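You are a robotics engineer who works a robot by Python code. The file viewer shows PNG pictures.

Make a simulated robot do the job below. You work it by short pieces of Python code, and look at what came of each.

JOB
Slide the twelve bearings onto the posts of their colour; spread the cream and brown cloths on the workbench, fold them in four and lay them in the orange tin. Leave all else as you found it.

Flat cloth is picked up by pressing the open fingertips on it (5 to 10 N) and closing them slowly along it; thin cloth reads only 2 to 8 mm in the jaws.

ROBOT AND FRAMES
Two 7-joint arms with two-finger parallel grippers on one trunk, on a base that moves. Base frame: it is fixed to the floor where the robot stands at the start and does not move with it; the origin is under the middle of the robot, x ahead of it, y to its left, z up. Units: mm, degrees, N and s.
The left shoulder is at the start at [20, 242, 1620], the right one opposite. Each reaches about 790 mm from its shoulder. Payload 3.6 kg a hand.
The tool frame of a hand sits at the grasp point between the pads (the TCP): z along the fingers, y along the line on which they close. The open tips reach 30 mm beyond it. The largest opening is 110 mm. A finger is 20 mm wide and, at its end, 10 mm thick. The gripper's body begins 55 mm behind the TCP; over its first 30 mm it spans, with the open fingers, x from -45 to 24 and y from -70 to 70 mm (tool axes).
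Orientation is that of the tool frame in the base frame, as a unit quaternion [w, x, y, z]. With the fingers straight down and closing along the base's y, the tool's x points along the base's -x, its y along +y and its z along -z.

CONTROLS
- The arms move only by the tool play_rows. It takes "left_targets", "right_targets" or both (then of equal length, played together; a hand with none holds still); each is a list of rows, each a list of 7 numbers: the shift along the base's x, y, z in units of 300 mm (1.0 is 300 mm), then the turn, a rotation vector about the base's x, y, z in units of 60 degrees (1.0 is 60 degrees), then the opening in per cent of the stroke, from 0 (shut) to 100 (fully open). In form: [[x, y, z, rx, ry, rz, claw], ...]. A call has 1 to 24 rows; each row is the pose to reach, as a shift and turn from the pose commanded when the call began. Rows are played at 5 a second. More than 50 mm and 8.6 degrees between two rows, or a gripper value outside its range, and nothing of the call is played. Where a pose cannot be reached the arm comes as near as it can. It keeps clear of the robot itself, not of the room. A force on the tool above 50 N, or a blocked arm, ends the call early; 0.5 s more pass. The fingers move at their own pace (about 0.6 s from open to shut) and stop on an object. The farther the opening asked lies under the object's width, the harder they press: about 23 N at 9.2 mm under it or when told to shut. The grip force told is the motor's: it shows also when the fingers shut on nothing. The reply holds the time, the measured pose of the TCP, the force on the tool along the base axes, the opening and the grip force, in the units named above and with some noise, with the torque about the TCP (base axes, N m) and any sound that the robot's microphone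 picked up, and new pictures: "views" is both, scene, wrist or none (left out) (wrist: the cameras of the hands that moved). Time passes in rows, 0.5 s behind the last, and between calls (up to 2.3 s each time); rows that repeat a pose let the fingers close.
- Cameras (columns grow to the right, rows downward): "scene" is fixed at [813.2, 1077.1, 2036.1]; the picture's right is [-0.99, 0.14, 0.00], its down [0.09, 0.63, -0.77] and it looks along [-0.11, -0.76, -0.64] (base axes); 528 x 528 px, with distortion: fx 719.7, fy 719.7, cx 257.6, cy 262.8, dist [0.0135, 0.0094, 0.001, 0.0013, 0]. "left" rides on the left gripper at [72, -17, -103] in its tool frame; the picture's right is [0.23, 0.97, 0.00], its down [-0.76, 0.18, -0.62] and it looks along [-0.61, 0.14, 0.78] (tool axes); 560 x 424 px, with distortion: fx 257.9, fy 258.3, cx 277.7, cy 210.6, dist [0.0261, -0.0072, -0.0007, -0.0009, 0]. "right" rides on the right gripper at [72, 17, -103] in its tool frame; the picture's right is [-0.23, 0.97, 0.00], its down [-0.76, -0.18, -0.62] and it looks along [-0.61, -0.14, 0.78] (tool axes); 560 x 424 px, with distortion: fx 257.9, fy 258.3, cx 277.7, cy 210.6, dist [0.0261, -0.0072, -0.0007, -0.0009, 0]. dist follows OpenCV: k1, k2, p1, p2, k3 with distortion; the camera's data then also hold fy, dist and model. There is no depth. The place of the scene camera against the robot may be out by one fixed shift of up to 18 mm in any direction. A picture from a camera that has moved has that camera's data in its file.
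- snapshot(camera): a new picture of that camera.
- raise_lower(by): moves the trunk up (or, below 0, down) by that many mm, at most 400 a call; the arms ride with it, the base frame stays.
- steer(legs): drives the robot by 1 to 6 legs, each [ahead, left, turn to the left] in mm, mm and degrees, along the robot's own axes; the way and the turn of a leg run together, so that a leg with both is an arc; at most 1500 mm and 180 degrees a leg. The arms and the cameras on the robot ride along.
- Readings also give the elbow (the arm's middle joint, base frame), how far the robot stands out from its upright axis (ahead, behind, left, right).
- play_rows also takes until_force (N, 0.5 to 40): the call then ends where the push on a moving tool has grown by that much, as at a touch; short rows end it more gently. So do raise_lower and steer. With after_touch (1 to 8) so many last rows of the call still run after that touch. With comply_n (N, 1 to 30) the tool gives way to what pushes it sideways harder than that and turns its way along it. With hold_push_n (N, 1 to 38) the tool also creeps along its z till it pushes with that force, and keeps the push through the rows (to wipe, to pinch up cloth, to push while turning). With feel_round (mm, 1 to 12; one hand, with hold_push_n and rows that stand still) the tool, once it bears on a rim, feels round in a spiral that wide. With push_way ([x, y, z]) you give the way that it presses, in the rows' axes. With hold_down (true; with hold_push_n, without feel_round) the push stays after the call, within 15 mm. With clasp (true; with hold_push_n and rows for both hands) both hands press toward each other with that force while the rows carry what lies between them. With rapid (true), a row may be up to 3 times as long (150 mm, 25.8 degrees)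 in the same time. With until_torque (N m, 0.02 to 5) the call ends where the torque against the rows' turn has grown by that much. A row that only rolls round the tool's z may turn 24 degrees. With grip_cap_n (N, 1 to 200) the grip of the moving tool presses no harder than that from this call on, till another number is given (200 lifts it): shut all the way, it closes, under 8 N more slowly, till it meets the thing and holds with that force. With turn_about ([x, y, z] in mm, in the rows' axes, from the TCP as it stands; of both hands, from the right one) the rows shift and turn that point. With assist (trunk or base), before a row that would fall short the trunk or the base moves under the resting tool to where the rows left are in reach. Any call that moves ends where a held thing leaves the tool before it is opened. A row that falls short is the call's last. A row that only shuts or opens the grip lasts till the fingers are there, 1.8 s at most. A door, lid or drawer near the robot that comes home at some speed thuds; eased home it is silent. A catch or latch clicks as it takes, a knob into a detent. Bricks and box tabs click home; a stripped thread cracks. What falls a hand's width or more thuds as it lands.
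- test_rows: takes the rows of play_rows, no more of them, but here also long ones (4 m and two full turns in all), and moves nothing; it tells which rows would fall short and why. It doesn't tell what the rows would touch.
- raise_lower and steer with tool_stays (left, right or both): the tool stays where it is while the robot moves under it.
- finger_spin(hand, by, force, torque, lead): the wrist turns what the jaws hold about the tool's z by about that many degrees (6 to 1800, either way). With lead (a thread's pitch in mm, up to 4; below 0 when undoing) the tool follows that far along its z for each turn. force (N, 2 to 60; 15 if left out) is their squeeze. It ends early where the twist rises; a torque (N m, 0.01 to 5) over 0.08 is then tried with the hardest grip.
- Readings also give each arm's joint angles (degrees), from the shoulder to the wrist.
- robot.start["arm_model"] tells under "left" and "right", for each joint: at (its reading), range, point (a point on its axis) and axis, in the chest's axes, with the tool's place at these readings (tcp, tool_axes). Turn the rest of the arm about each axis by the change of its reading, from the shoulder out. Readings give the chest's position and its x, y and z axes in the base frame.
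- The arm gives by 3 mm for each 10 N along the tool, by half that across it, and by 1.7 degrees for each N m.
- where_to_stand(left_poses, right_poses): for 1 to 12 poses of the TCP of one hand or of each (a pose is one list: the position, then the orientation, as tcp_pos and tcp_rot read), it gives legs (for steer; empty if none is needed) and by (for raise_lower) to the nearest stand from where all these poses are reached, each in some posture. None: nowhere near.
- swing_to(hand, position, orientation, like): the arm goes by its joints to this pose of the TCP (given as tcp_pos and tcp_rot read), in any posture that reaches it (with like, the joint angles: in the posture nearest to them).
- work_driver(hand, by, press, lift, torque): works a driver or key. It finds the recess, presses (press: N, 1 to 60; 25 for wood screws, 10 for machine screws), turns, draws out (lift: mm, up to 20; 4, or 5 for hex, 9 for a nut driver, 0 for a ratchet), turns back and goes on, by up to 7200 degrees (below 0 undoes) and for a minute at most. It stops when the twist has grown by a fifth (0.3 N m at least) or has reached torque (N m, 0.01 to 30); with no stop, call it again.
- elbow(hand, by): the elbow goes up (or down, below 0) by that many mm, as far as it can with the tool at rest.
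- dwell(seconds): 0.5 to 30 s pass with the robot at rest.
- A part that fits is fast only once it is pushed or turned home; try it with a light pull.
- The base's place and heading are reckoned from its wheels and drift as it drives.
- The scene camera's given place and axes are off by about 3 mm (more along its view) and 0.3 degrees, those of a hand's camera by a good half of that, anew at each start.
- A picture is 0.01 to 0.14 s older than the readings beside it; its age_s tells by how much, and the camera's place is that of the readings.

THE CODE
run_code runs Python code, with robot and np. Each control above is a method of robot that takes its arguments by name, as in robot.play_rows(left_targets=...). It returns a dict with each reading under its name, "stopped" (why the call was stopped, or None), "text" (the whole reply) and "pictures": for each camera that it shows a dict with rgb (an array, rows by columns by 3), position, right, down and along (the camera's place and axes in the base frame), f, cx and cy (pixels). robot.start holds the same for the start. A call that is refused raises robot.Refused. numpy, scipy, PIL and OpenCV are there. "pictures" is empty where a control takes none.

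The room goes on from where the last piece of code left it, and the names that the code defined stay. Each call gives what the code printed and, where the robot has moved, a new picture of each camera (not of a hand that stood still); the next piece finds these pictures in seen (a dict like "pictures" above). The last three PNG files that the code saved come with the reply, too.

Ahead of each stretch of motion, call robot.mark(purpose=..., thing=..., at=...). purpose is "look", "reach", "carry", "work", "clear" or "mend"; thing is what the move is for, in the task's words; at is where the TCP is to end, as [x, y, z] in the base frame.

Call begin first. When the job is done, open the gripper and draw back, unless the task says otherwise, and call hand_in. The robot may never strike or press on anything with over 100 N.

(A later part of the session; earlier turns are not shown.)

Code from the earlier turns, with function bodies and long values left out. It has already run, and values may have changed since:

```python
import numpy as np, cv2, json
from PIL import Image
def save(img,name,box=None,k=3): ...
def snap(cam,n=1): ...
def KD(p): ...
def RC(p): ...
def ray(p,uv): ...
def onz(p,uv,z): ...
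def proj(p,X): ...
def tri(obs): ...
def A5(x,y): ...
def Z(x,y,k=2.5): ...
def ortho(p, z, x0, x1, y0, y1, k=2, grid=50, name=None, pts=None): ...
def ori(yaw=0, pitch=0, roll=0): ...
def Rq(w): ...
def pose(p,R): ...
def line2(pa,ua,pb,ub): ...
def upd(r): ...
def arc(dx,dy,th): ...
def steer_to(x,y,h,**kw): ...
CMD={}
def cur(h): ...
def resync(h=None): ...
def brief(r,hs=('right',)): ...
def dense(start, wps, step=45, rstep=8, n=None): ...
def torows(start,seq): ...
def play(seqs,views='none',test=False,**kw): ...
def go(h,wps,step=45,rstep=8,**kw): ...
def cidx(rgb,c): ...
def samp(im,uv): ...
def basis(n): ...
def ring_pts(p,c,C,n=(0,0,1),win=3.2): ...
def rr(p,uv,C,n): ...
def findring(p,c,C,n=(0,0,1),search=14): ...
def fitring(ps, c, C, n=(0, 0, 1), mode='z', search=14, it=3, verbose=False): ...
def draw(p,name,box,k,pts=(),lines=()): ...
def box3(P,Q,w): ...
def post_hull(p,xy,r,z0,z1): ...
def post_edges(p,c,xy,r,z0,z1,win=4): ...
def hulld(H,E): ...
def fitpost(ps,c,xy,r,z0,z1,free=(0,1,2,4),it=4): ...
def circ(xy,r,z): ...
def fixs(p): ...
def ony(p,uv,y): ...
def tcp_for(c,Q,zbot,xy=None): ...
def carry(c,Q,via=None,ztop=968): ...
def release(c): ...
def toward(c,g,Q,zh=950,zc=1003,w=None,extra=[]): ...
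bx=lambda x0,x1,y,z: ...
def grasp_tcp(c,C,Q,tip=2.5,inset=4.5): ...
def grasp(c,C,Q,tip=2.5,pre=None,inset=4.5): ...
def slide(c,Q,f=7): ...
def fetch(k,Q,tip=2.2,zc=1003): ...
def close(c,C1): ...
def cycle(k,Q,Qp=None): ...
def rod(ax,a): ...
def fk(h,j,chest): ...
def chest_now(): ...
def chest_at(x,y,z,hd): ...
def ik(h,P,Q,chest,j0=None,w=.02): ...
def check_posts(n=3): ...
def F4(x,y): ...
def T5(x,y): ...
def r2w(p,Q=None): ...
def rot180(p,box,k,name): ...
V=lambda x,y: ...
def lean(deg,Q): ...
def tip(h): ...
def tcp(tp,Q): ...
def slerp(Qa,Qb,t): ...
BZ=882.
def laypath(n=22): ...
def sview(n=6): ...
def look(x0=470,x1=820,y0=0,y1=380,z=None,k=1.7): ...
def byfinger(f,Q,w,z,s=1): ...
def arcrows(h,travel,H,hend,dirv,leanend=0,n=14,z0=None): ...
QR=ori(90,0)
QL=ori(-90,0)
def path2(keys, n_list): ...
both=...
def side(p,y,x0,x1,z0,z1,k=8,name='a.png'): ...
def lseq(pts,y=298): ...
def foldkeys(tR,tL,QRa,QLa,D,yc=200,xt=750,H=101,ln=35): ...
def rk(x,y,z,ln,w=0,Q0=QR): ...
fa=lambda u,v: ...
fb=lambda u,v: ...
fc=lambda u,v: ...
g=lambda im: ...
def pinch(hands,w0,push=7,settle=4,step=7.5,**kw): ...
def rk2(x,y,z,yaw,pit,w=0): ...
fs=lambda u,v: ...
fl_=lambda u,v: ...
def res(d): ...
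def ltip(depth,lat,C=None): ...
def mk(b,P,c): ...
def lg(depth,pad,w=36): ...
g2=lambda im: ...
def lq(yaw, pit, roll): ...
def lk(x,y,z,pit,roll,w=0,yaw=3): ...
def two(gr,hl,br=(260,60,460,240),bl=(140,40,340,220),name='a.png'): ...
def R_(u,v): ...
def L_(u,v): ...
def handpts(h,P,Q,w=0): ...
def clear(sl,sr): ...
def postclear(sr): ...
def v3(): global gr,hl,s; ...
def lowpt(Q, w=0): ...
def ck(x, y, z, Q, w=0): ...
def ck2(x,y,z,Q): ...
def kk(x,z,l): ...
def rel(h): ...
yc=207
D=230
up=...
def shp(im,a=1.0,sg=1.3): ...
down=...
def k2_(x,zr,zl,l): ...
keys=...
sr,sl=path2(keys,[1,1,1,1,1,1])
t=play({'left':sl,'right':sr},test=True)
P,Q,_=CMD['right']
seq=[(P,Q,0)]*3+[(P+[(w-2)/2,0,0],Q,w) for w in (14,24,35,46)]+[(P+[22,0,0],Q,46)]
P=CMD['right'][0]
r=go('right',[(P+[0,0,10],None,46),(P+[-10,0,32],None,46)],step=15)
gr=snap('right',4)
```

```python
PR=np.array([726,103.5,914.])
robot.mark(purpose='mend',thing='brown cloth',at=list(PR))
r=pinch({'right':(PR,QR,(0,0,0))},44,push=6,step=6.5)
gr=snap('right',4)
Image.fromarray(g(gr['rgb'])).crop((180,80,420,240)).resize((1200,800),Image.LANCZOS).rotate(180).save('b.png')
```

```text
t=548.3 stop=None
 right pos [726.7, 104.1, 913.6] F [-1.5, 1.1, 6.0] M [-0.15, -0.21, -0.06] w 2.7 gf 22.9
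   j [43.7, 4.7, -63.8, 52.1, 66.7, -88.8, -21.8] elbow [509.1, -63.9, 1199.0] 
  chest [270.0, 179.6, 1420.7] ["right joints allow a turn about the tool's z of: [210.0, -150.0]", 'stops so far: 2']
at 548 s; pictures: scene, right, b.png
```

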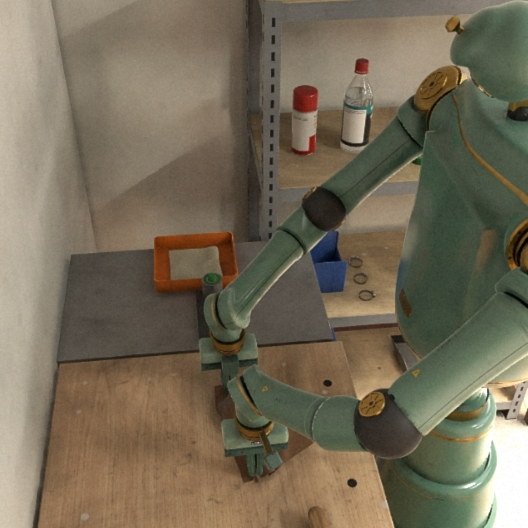

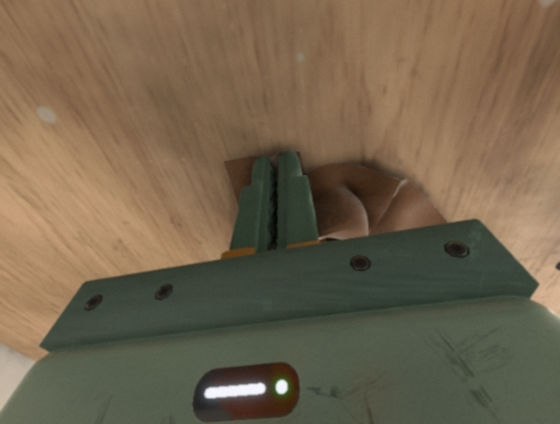

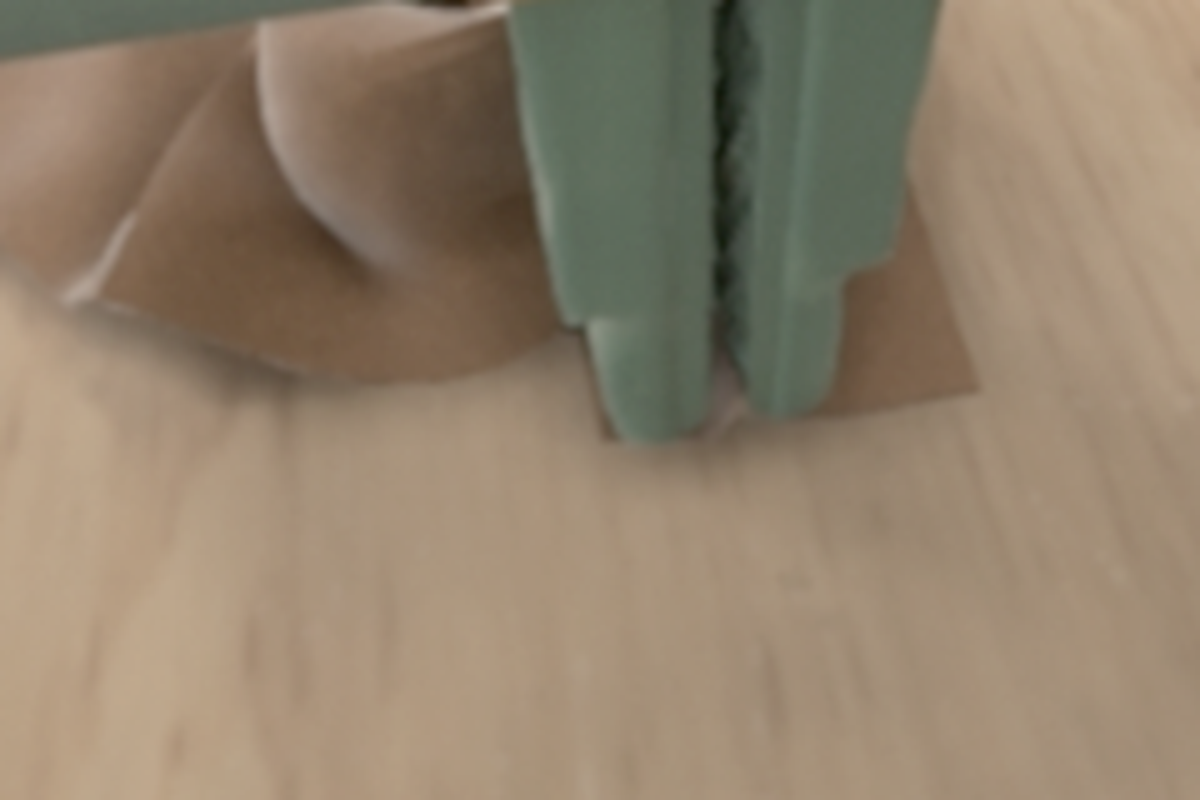

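```python
tR=tip('right'); tL=tip('left'); yc=209; D=226
up=[(tR,CMD['right'][1],tL,CMD['left'][1]),((718,101,915),lean(4,QR),(705,322,918),lean(4,QL)),kk(690,975,10),kk(650,1050,14),kk(612,1112,16)]
sr,sl=path2(up,[1,2,2,2])
t=play({'left':sl,'right':sr},test=True)
if 'every row' in t['text']:
    robot.mark(purpose='mend',thing='brown cloth',at=list(np.round(sr[-1][0])))
    r=play({'left':sl,'right':sr}); brief(r,('left','right'))
    gr=snap('right',5); hl=snap('left',5); s=sview()
    Image.fromarray(np.hstack([np.array(Image.fromarray(g(q_['rgb'])).crop((130,40,430,260)).resize((900,660),Image.LANCZOS).rotate(180)) for q_ in(hl,gr)])).save('b.png')
    Image.fromarray(g2(shp(s['rgb']))).crop((240,280,360,450)).resize((720,1020),Image.LANCZOS).save('c.png')
```

```text
TEST 7 every row is in reach
t=550.2 stop=None
 left pos [603.2, 323.2, 1139.2] F [-1.0, -1.8, 0.6] M [-0.03, -0.06, 0.01] w 2.3 gf 22.4
   j [81.3, 42.3, -101.8, 133.0, 87.1, -100.2, 36.5] elbow [541.1, 607.0, 1373.0]
 right pos [603.3, 95.7, 1137.5] F [-1.3, 3.5, -1.3] M [-0.17, -0.21, -0.1] w 2.7 gf 23.1
   j [49.7, 26.0, -69.4, 126.2, 96.5, -140.1, 45.5] elbow [513.0, -177.1, 1235.0] 
  chest [270.5, 179.7, 1420.9] ["left joints allow a turn about the tool's z of: [210.0, -130.0]", "right joints allow a turn about the tool's z of: [120.0, -220.0]", 'stops so far: 2']
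at 554 s; pictures: scene, right, left, b.png, c.png
```

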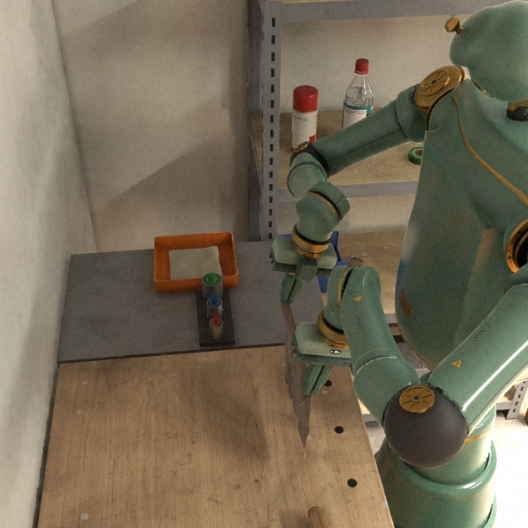

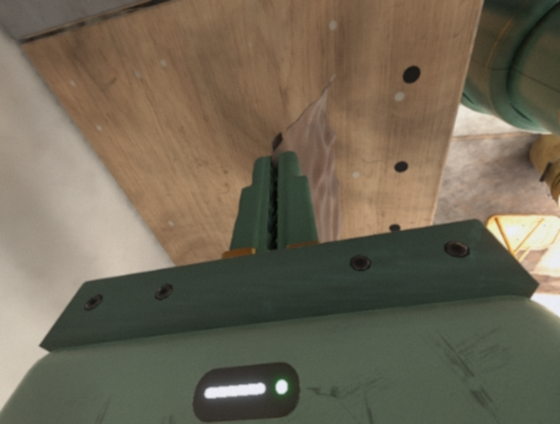

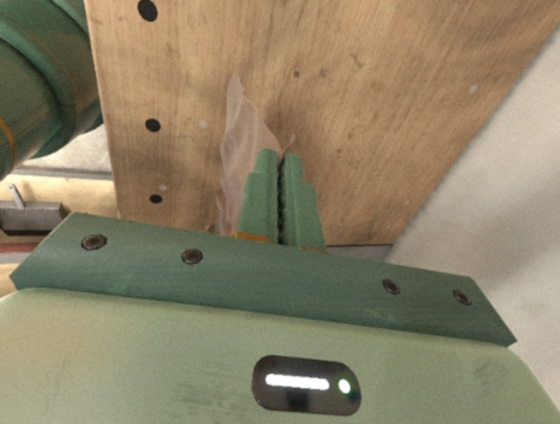

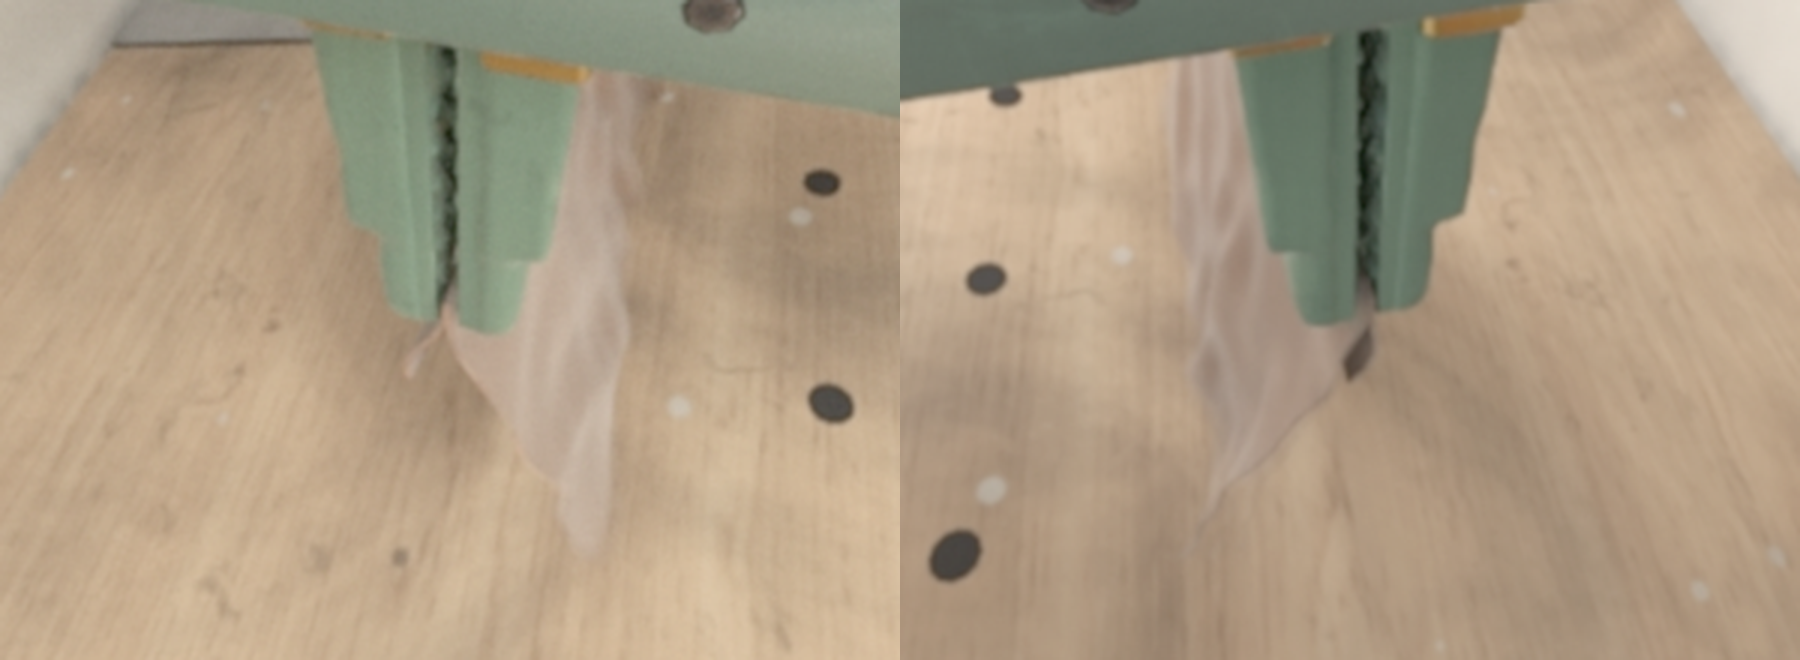

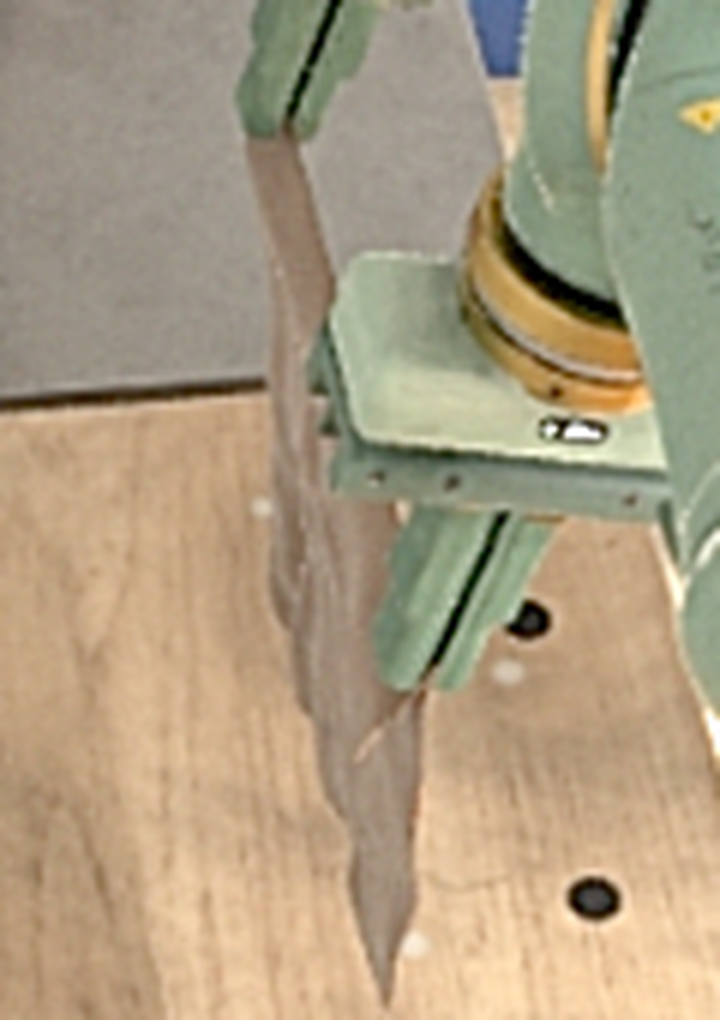

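```python
print(tri([(hl,np.array([430-590/3-.5,260-555/3-.5])),(s,np.array([240+385/6-.5,280+1005/6-.5]))]))
D=224.5
down=[up[-1],kk(596,1088,16),kk(610,1072,18),kk(646,1061,22),kk(686,1031,28),kk(732,976,38),kk(768,932,45),kk(786,914,48)]
sr,sl=path2(down,[1,1,2,2,2,2,1])
t=play({'left':sl,'right':sr},test=True); print(postclear(sr))
if 'every row' in t['text'] and postclear(sr)>25:
    robot.mark(purpose='mend',thing='brown cloth',at=list(np.round(sr[-1][0])))
    r=play({'left':sl,'right':sr}); brief(r,('left','right'))
    s,hl,gr=look(540,860,50,370,z=883,k=1.7); both(hl,gr)
```

```text
(array([609.76, 330.74, 954.68]), [array([2.9, 3.3]), array([1.9, 1.1])])
TEST 11 every row is in reach
70
t=556.3 stop=None
 left pos [763.7, 321.4, 932.5] F [-0.4, 0.1, 1.1] M [-0.02, 0.11, 0.01] w 2.3 gf 23.2
   j [54.9, 25.2, -108.0, 79.9, 15.7, -64.5, 35.6] elbow [525.9, 526.0, 1239.0]
 right pos [762.3, 96.6, 930.7] F [-1.4, 1.7, -0.8] M [-0.15, -0.18, -0.19] w 2.7 gf 23.0
   j [38.8, 16.3, -82.0, 73.3, 8.7, -65.6, 15.0] elbow [478.8, -124.0, 1179.1] 
  chest [271.0, 179.6, 1419.8] ["left joints allow a turn about the tool's z of: [240.0, -220.0]", "right joints allow a turn about the tool's z of: [150.0, -230.0]", 'stops so far: 2']
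at 557 s; pictures: scene, right, left, a.png, b.png
```

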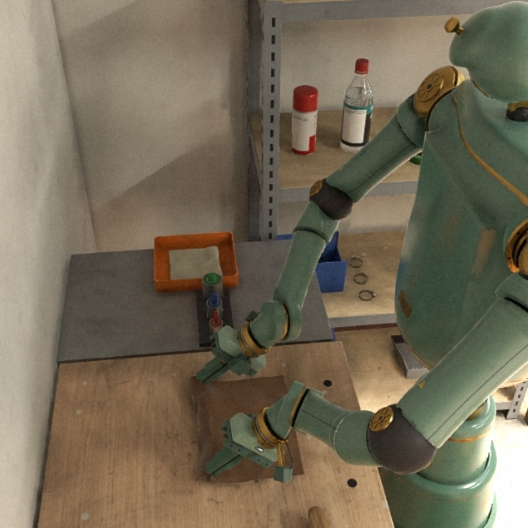

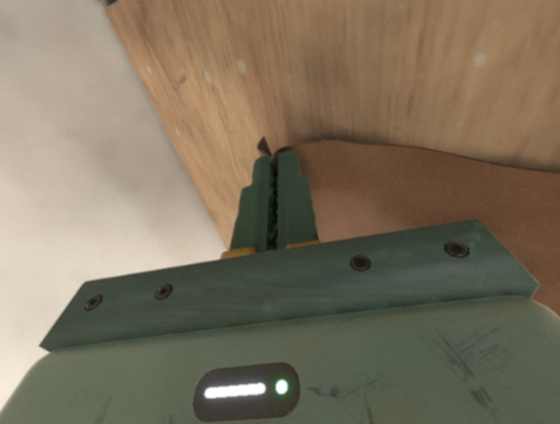

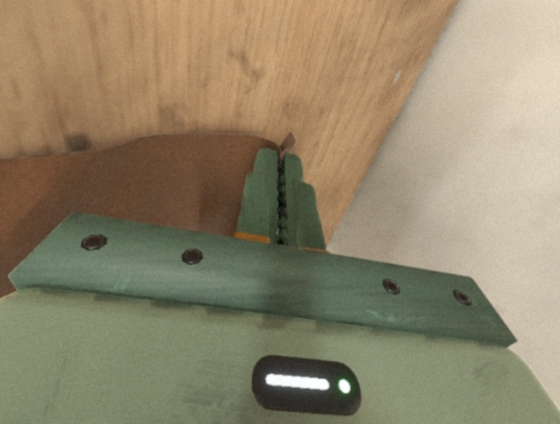

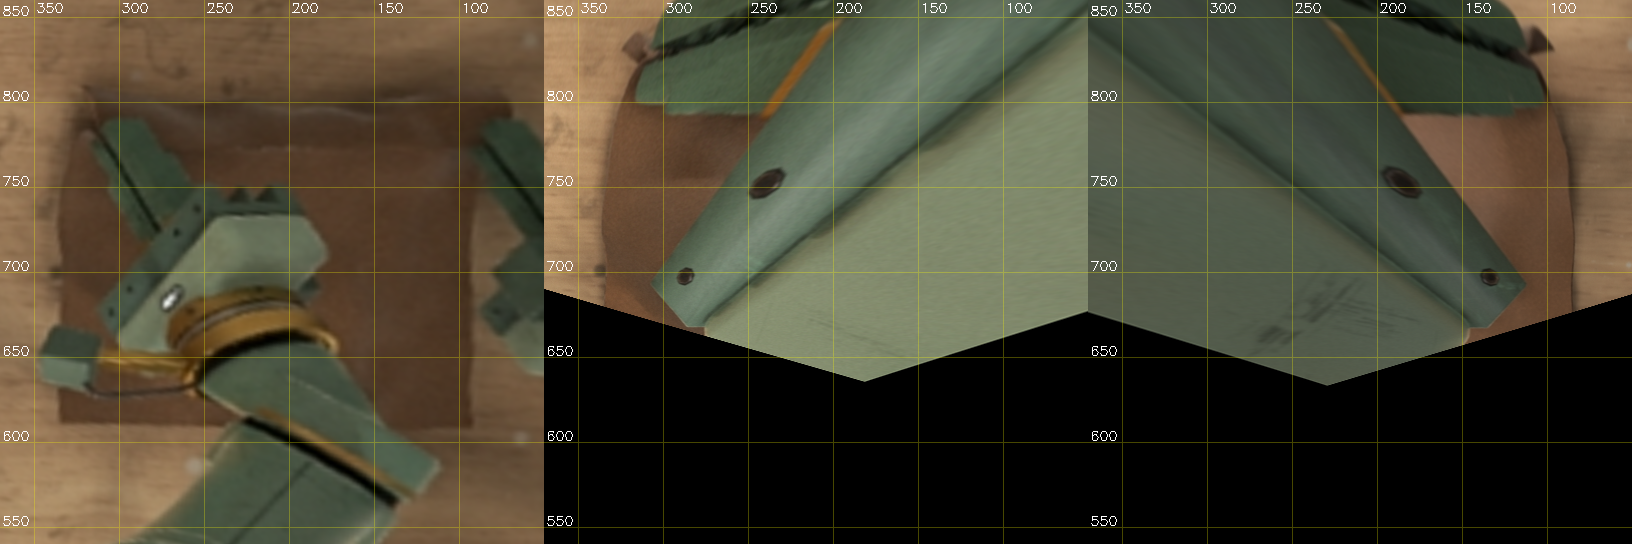

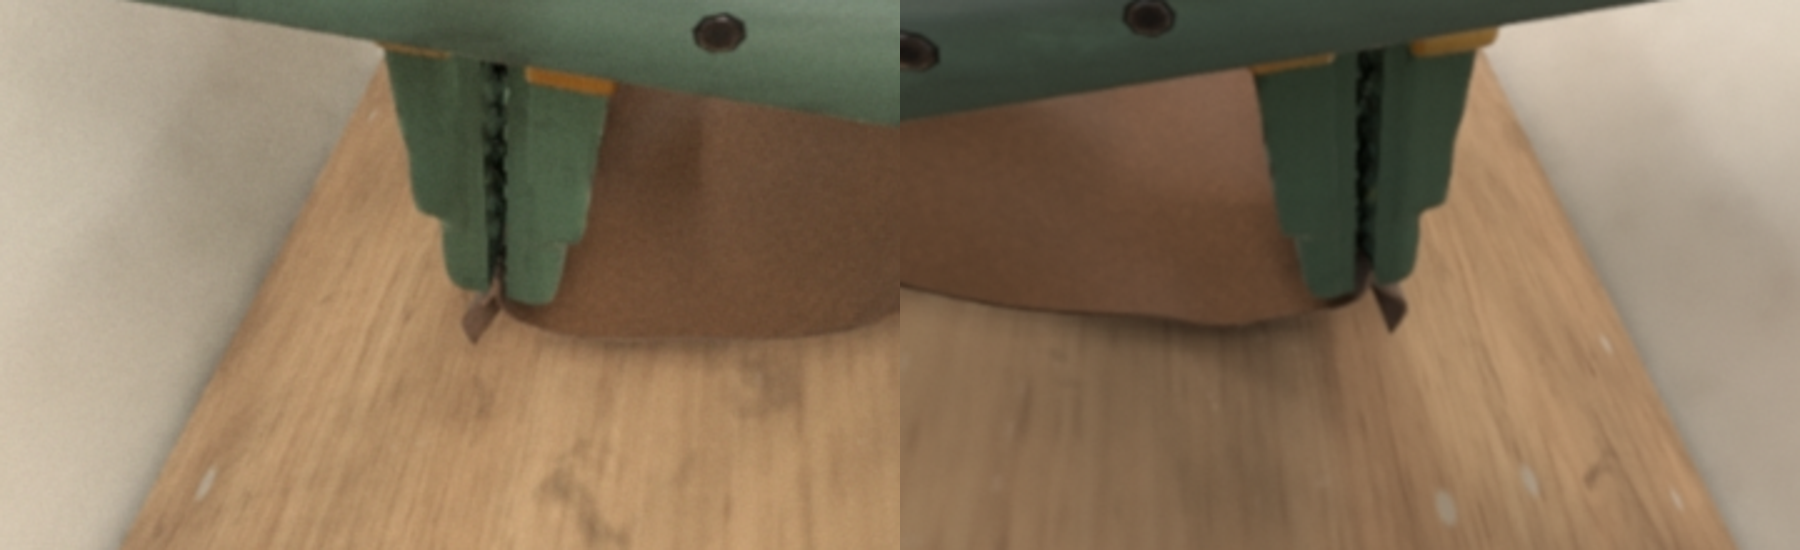

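```python
keys=[down[-1],kk(786,900,46),kk(786,893,38),kk(787,890,30),kk(788,888.5,23)]
sr,sl=path2(keys,[2,1,1,1])
a_=np.radians(23); u=np.array([np.cos(a_),0,np.sin(a_)]); f=np.array([u[2],0,-u[0]])
def rel2(k):
    P,Q,_=k
    return [(P,Q,0),(P+u*10,Q,22),(P+u*21,Q,44),(P+u*21-f*12,Q,44),(P+u*21-f*32,Q,44)]
sr+=rel2(sr[-1]); sl+=rel2(sl[-1])
t=play({'left':sl,'right':sr},test=True); print(postclear(sr))
if 'every row' in t['text'] and postclear(sr)>25:
    robot.mark(purpose='mend',thing='brown cloth',at=list(np.round(sr[-1][0])))
    r=play({'left':sl,'right':sr}); brief(r,('left','right'))
    s,hl,gr=look(560,880,50,370,z=883,k=1.7); both(hl,gr)
```

```text
TEST 10 every row is in reach
54
t=559.7 stop=None
 left pos [782.7, 321.2, 951.8] F [-0.3, 0.3, 0.9] M [-0.05, 0.01, -0.01] w 44.5 gf 0.0
   j [68.9, 21.8, -112.5, 72.9, 63.8, -55.2, 2.3] elbow [567.0, 509.0, 1296.1]
 right pos [782.6, 95.7, 950.8] F [-1.5, 1.9, -1.2] M [-0.21, -0.26, -0.15] w 44.5 gf 0.1
   j [49.9, 12.9, -78.6, 65.3, 52.4, -73.3, -8.8] elbow [524.9, -107.0, 1218.9] 
  chest [271.2, 179.6, 1419.6] ["left joints allow a turn about the tool's z of: [190.0, -220.0]", "right joints allow a turn about the tool's z of: [210.0, -180.0]", 'stops so far: 2']
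at 560 s; pictures: scene, right, left, a.png, b.png
```

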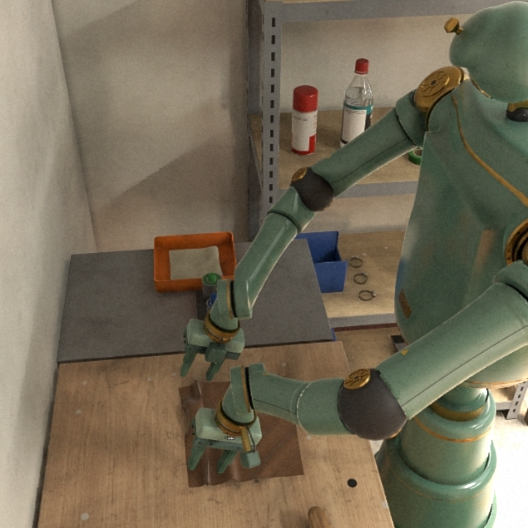

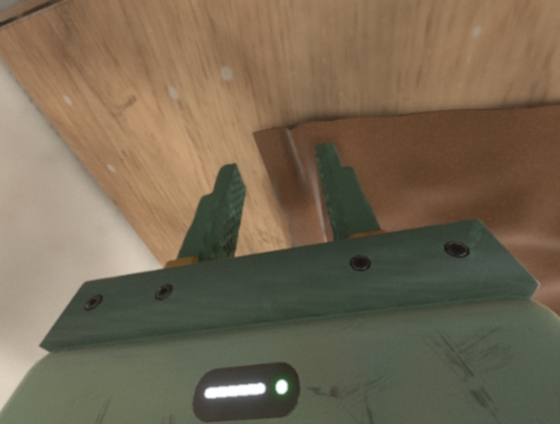

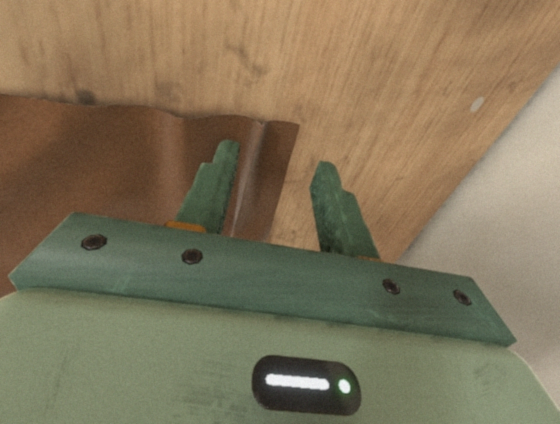

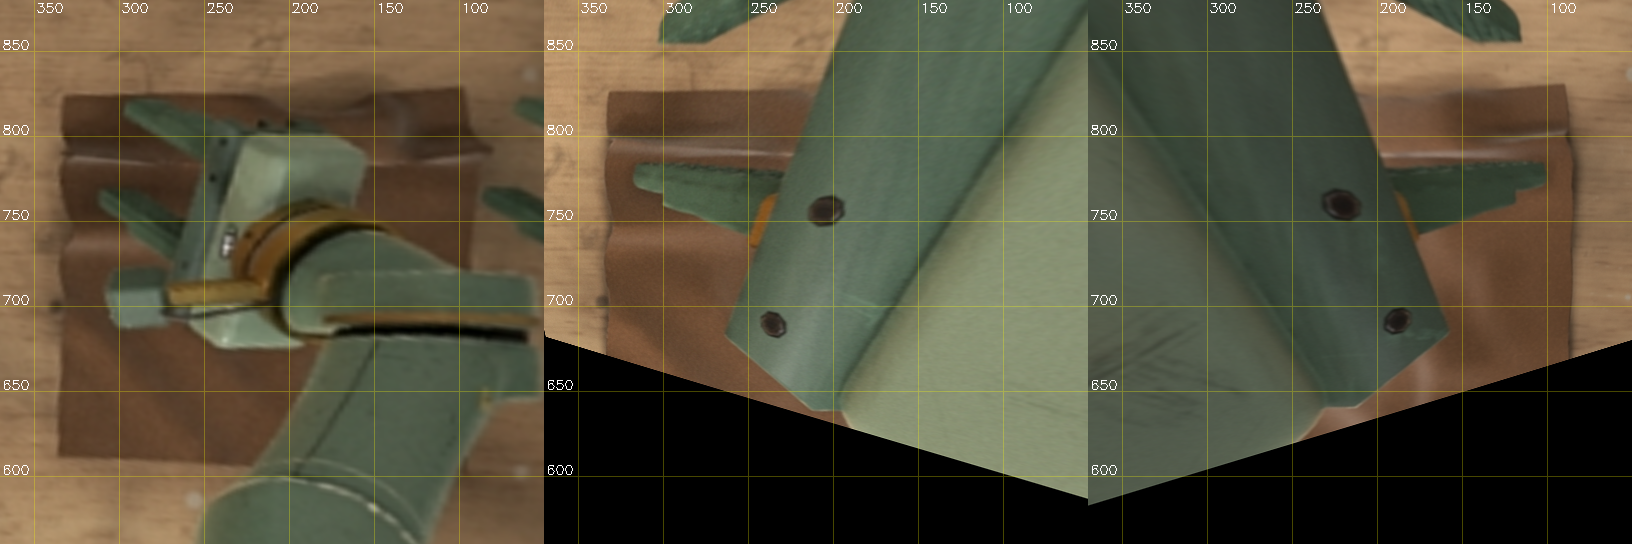

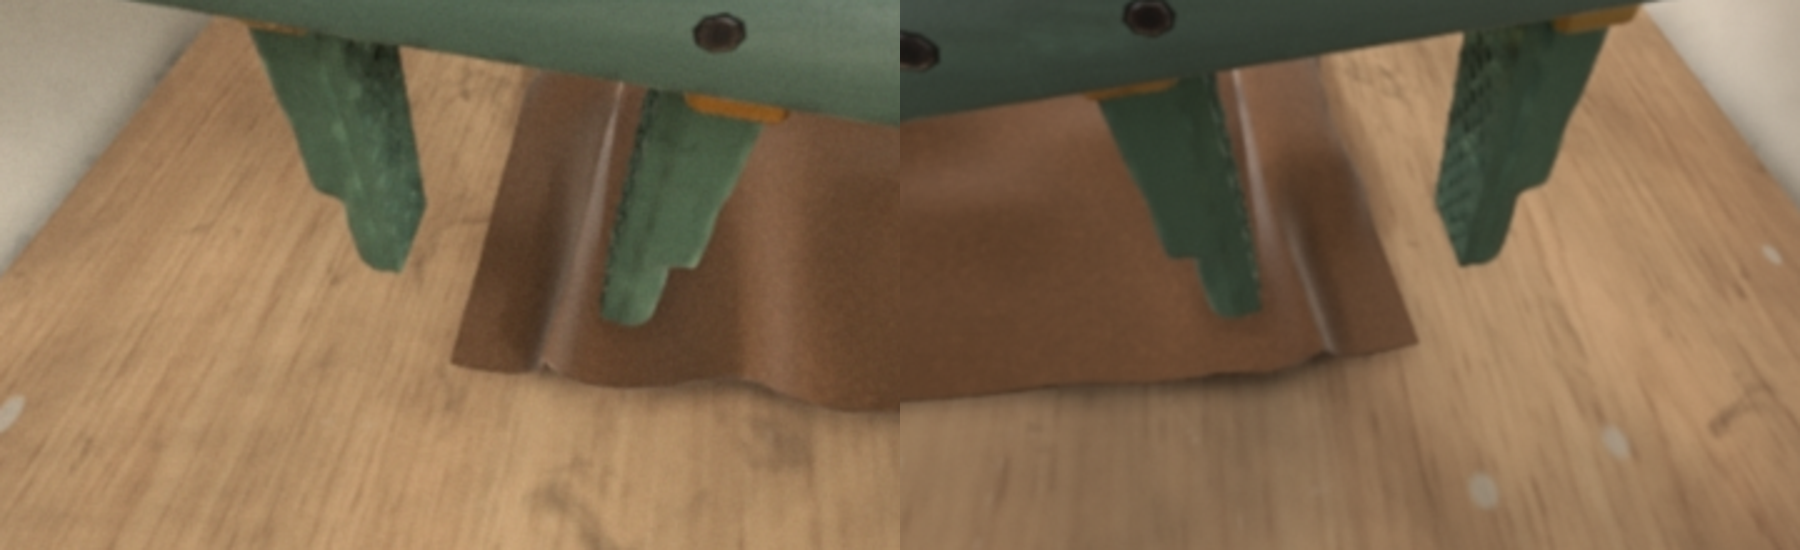

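```python
def ce(x,y,z,Q,h):
    s_=1 if h=='right' else -1
    return (tcp(np.array([x,y,z])-Q.apply([0,s_*10,0]),Q),Q,0)
Qr_=lean(32,QR); Ql_=lean(32,QL)
print(Qr_.apply([0,10,0]),Ql_.apply([0,-10,0]))
ar=dense(CMD['right'],[ce(811,102,905,Qr_,'right'),ce(812,102,888,Qr_,'right')],step=12,rstep=4); al=dense(CMD['left'],[ce(810,320,905,Ql_,'left'),ce(811,320,888,Ql_,'left')],step=12,rstep=4)
ar=[(p,q,0) for p,q,w in ar]; al=[(p,q,0) for p,q,w in al]
sr=[ar[-1]]*4+dense(ar[-1],[ce(832,102,888,Qr_,'right')],step=6); sl=[al[-1]]*4+dense(al[-1],[ce(834,320,888,Ql_,'left')],step=6)
t=play({'left':al+sl,'right':ar+sr},test=True); print(postclear(ar+sr))
if 'every row' in t['text'] and postclear(ar+sr)>25:
    robot.mark(purpose='work',thing='brown cloth',at=list(np.round(sr[-1][0])))
    r=play({'left':al,'right':ar})
    r=play({'left':sl,'right':sr},hold_push_n=5,push_way=[0,0,-1]); CMD['left'][2]=0; CMD['right'][2]=0; brief(r,('left','right'))
    kr0=tuple(CMD['right']); kl0=tuple(CMD['left'])
    sr=dense(kr0,[(kr0[0]+[-3,0,18],None,0),((765,92,975),lean(14,QR),30),((728,90,980),QR,44)],step=24,rstep=6)
    sl=dense(kl0,[(kl0[0]+[-3,0,18],None,0),((765,328,975),lean(14,QL),30),((728,330,980),QL,44)],step=24,rstep=6)
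    robot.mark(purpose='reach',thing='brown cloth',at=[728,90,980])
    r=play({'left':sl,'right':sr}); brief(r,('left','right'))
    s,hl,gr=look(570,890,40,380,z=883,k=1.7)
```

```text
[-8.48  0.   -5.3 ] [-8.48 -0.   -5.3 ]
TEST 13 every row is in reach
49
t=563.2 stop=None
 left pos [825.1, 319.2, 913.5] F [-1.5, 0.4, 3.9] M [0.01, 0.0, 0.01] w 0.0 gf 17.9
   j [61.9, 13.8, -111.8, 53.6, 49.7, -43.2, 2.2] elbow [559.2, 466.0, 1259.0]
 right pos [823.5, 102.5, 912.6] F [-2.8, 1.5, 4.7] M [-0.19, -0.25, -0.18] w 0.0 gf 16.1
   j [49.5, 3.0, -81.5, 42.4, 38.2, -52.1, -13.5] elbow [524.9, -52.9, 1214.9] 
  chest [270.0, 179.4, 1419.7] ["left joints allow a turn about the tool's z of: [190.0, -230.0]", "right joints allow a turn about the tool's z of: [220.0, -180.0]", 'stops so far: 2']
t=565.2 stop=None
 left pos [728.5, 330.6, 979.0] F [-0.4, 0.1, 0.7] M [0.0, -0.03, 0.02] w 43.7 gf 0.0
   j [73.3, 24.6, -110.4, 75.7, 98.9, -70.0, -13.4] elbow [572.0, 523.0, 1320.1]
 right pos [728.7, 89.0, 978.2] F [-1.3, 1.8, -1.0] M [-0.24, -0.18, -0.06] w 44.1 gf 0.1
   j [51.2, 14.0, -72.0, 68.4, 82.0, -98.1, -9.8] elbow [531.0, -114.1, 1228.2] 
  chest [271.2, 179.6, 1419.7] ["left joints allow a turn about the tool's z of: [160.0, -190.0]", "right joints allow a turn about the tool's z of: [180.0, -160.0]", 'stops so far: 2']
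at 565 s; pictures: scene, right, left, a.png
```

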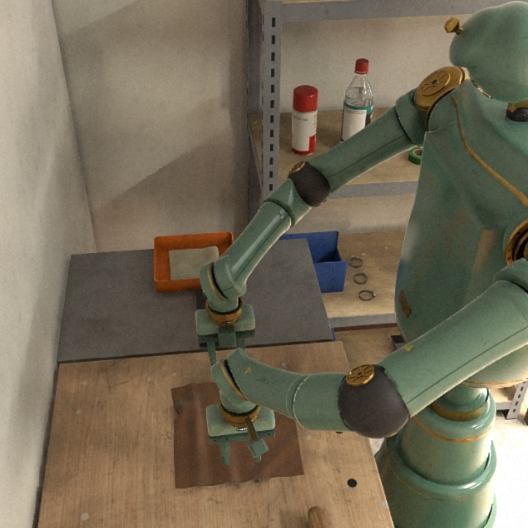

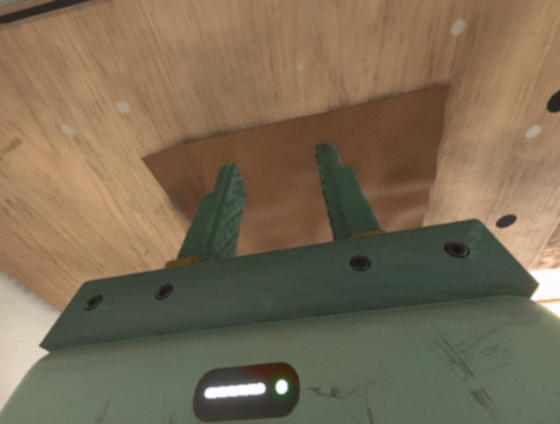

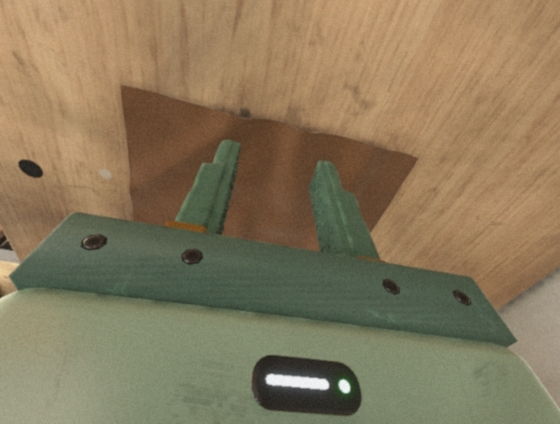

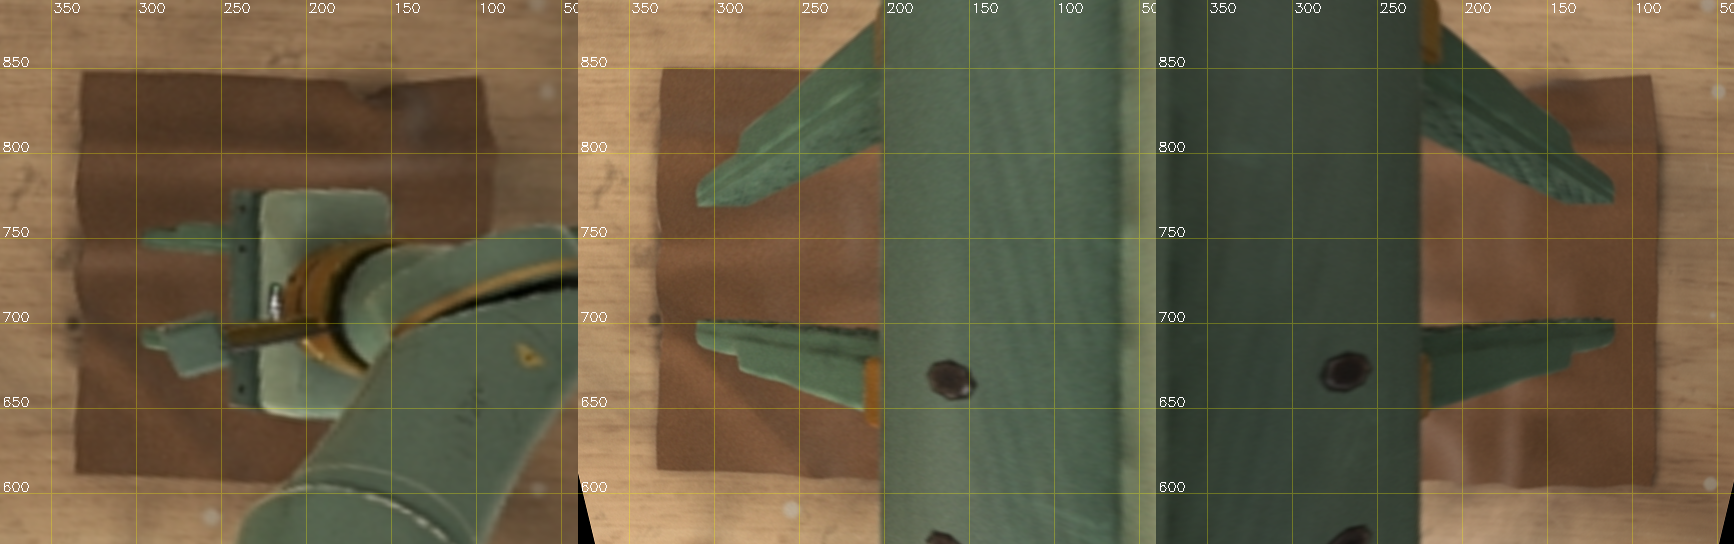

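```python
PR=np.array([725,98,914.]); PL=np.array([732.5,319,914.])
sr=dense(CMD['right'],[(PR+[0,0,25],QR,46)],step=25); sl=dense(CMD['left'],[(PL+[0,0,25],QL,46)],step=25)
t=play({'left':sl+[(PL-[0,0,4],QL,46)],'right':sr+[(PR-[0,0,4],QR,46)]},test=True)
if 'every row' in t['text']:
    robot.mark(purpose='reach',thing='brown cloth',at=list(PR))
    r=play({'left':sl,'right':sr})
    r=pinch({'right':(PR,QR,(0,0,0)),'left':(PL,QL,(0,0,0))},46,push=7)
    s,hl,gr=look(570,890,40,380,k=1.7); both(hl,gr)
```

```text
TEST 3 every row is in reach
t=570.3 stop=None
 right pos [725.9, 97.1, 912.0] F [0.2, 2.2, 6.6] M [-0.2, -0.15, -0.06] w 2.3 gf 22.9
   j [47.4, 7.4, -72.9, 52.9, 73.6, -84.9, -20.6] elbow [520.1, -76.9, 1210.3]
 left pos [733.3, 319.1, 912.5] F [-0.7, 0.1, 6.7] M [0.04, -0.15, 0.01] w 2.3 gf 22.7
   j [64.1, 16.5, -108.5, 58.3, 96.5, -64.8, -22.0] elbow [562.9, 480.0, 1272.0] 
  chest [270.1, 179.6, 1419.7] ["left joints allow a turn about the tool's z of: [150.0, -200.0]", "right joints allow a turn about the tool's z of: [200.0, -150.0]", 'stops so far: 2']
at 570 s; pictures: scene, right, left, a.png, b.png
```

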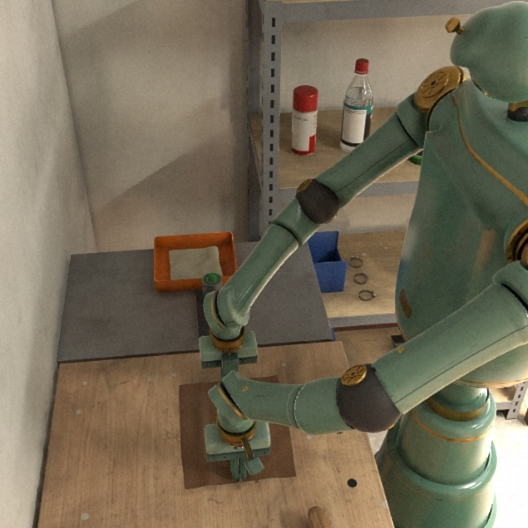

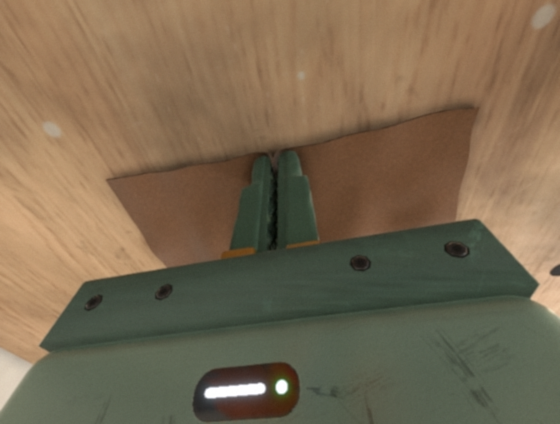

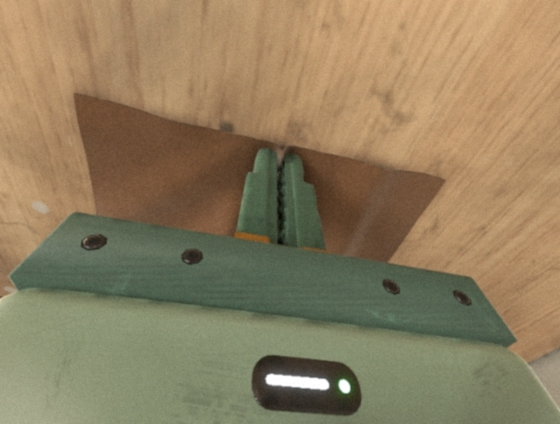

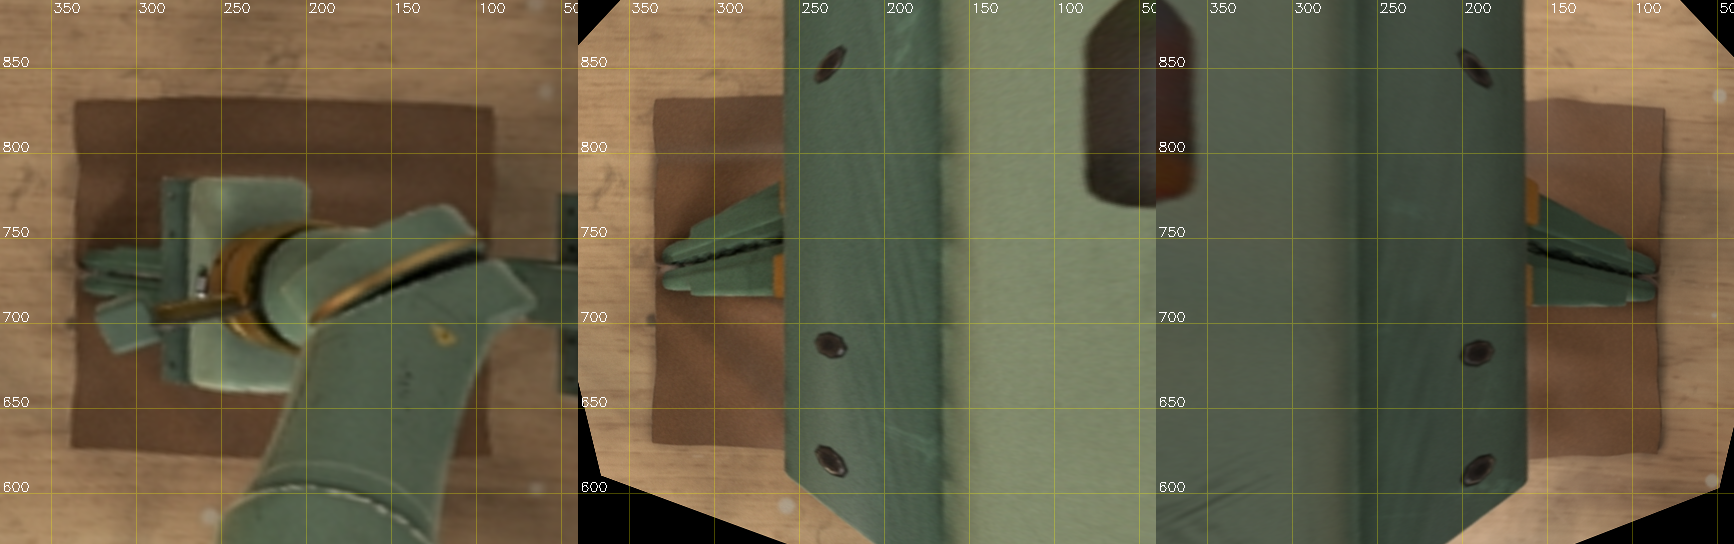

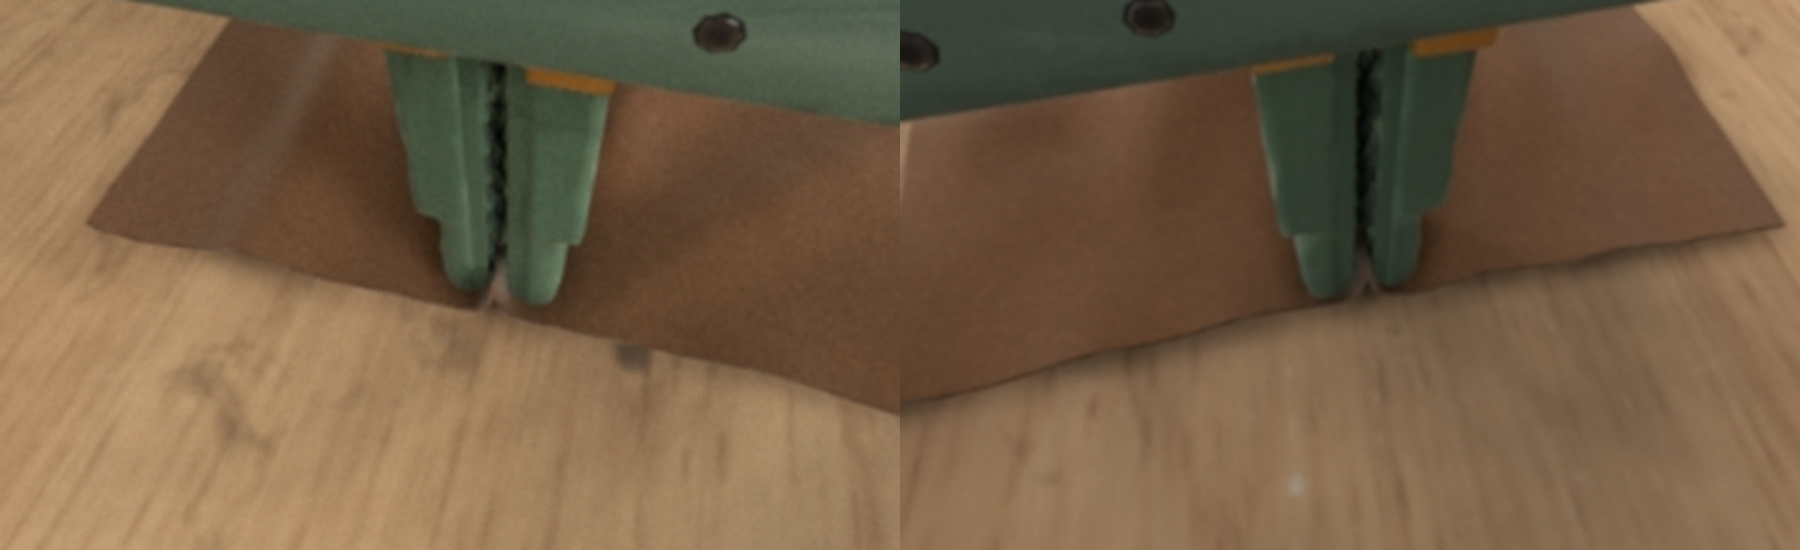

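```python
tR=tip('right'); tL=tip('left'); D=tL[1]-tR[1]; yc=(tL[1]+tR[1])/2; print(tR,tL,D,yc)
up=[(tR,CMD['right'][1],tL,CMD['left'][1]),kk(730,BZ+30,3),kk(738,BZ+90,11),kk(752,BZ+123,20)]
sr,sl=path2(up,[2,3,3])
t=play({'left':sl,'right':sr},test=True); print(postclear(sr))
if 'every row' in t['text']:
    robot.mark(purpose='work',thing='brown cloth',at=list(np.round(sr[-1][0])))
    r=play({'left':sl,'right':sr}); brief(r,('left','right'))
    gr=snap('right',3); hl=snap('left',3); s=sview(); both(hl,gr)
    Image.fromarray(g2(s['rgb'])).crop((170,340,340,500)).resize((850,800),Image.LANCZOS).save('c.png')
```

```text
[726.07  97.27 882.  ] [733.26 319.14 882.5 ] 221.87240439843924 208.20617047020858
TEST 8 every row is in reach
69
t=573.1 stop=None
 left pos [741.5, 320.7, 1030.6] F [-0.5, -0.4, 0.8] M [0.04, 0.01, 0.02] w 2.3 gf 22.9
   j [78.0, 30.4, -111.8, 94.9, 71.8, -68.4, 10.1] elbow [568.3, 552.1, 1345.9]
 right pos [741.5, 97.3, 1030.0] F [-1.6, 1.9, -1.2] M [-0.22, -0.24, -0.14] w 2.3 gf 22.7
   j [50.6, 19.9, -73.3, 88.3, 64.1, -96.8, 3.4] elbow [523.1, -144.9, 1230.1] 
  chest [271.1, 179.5, 1420.7] ["left joints allow a turn about the tool's z of: [190.0, -170.0]", "right joints allow a turn about the tool's z of: [200.0, -180.0]", 'stops so far: 2']
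at 574 s; pictures: scene, right, left, b.png, c.png
```

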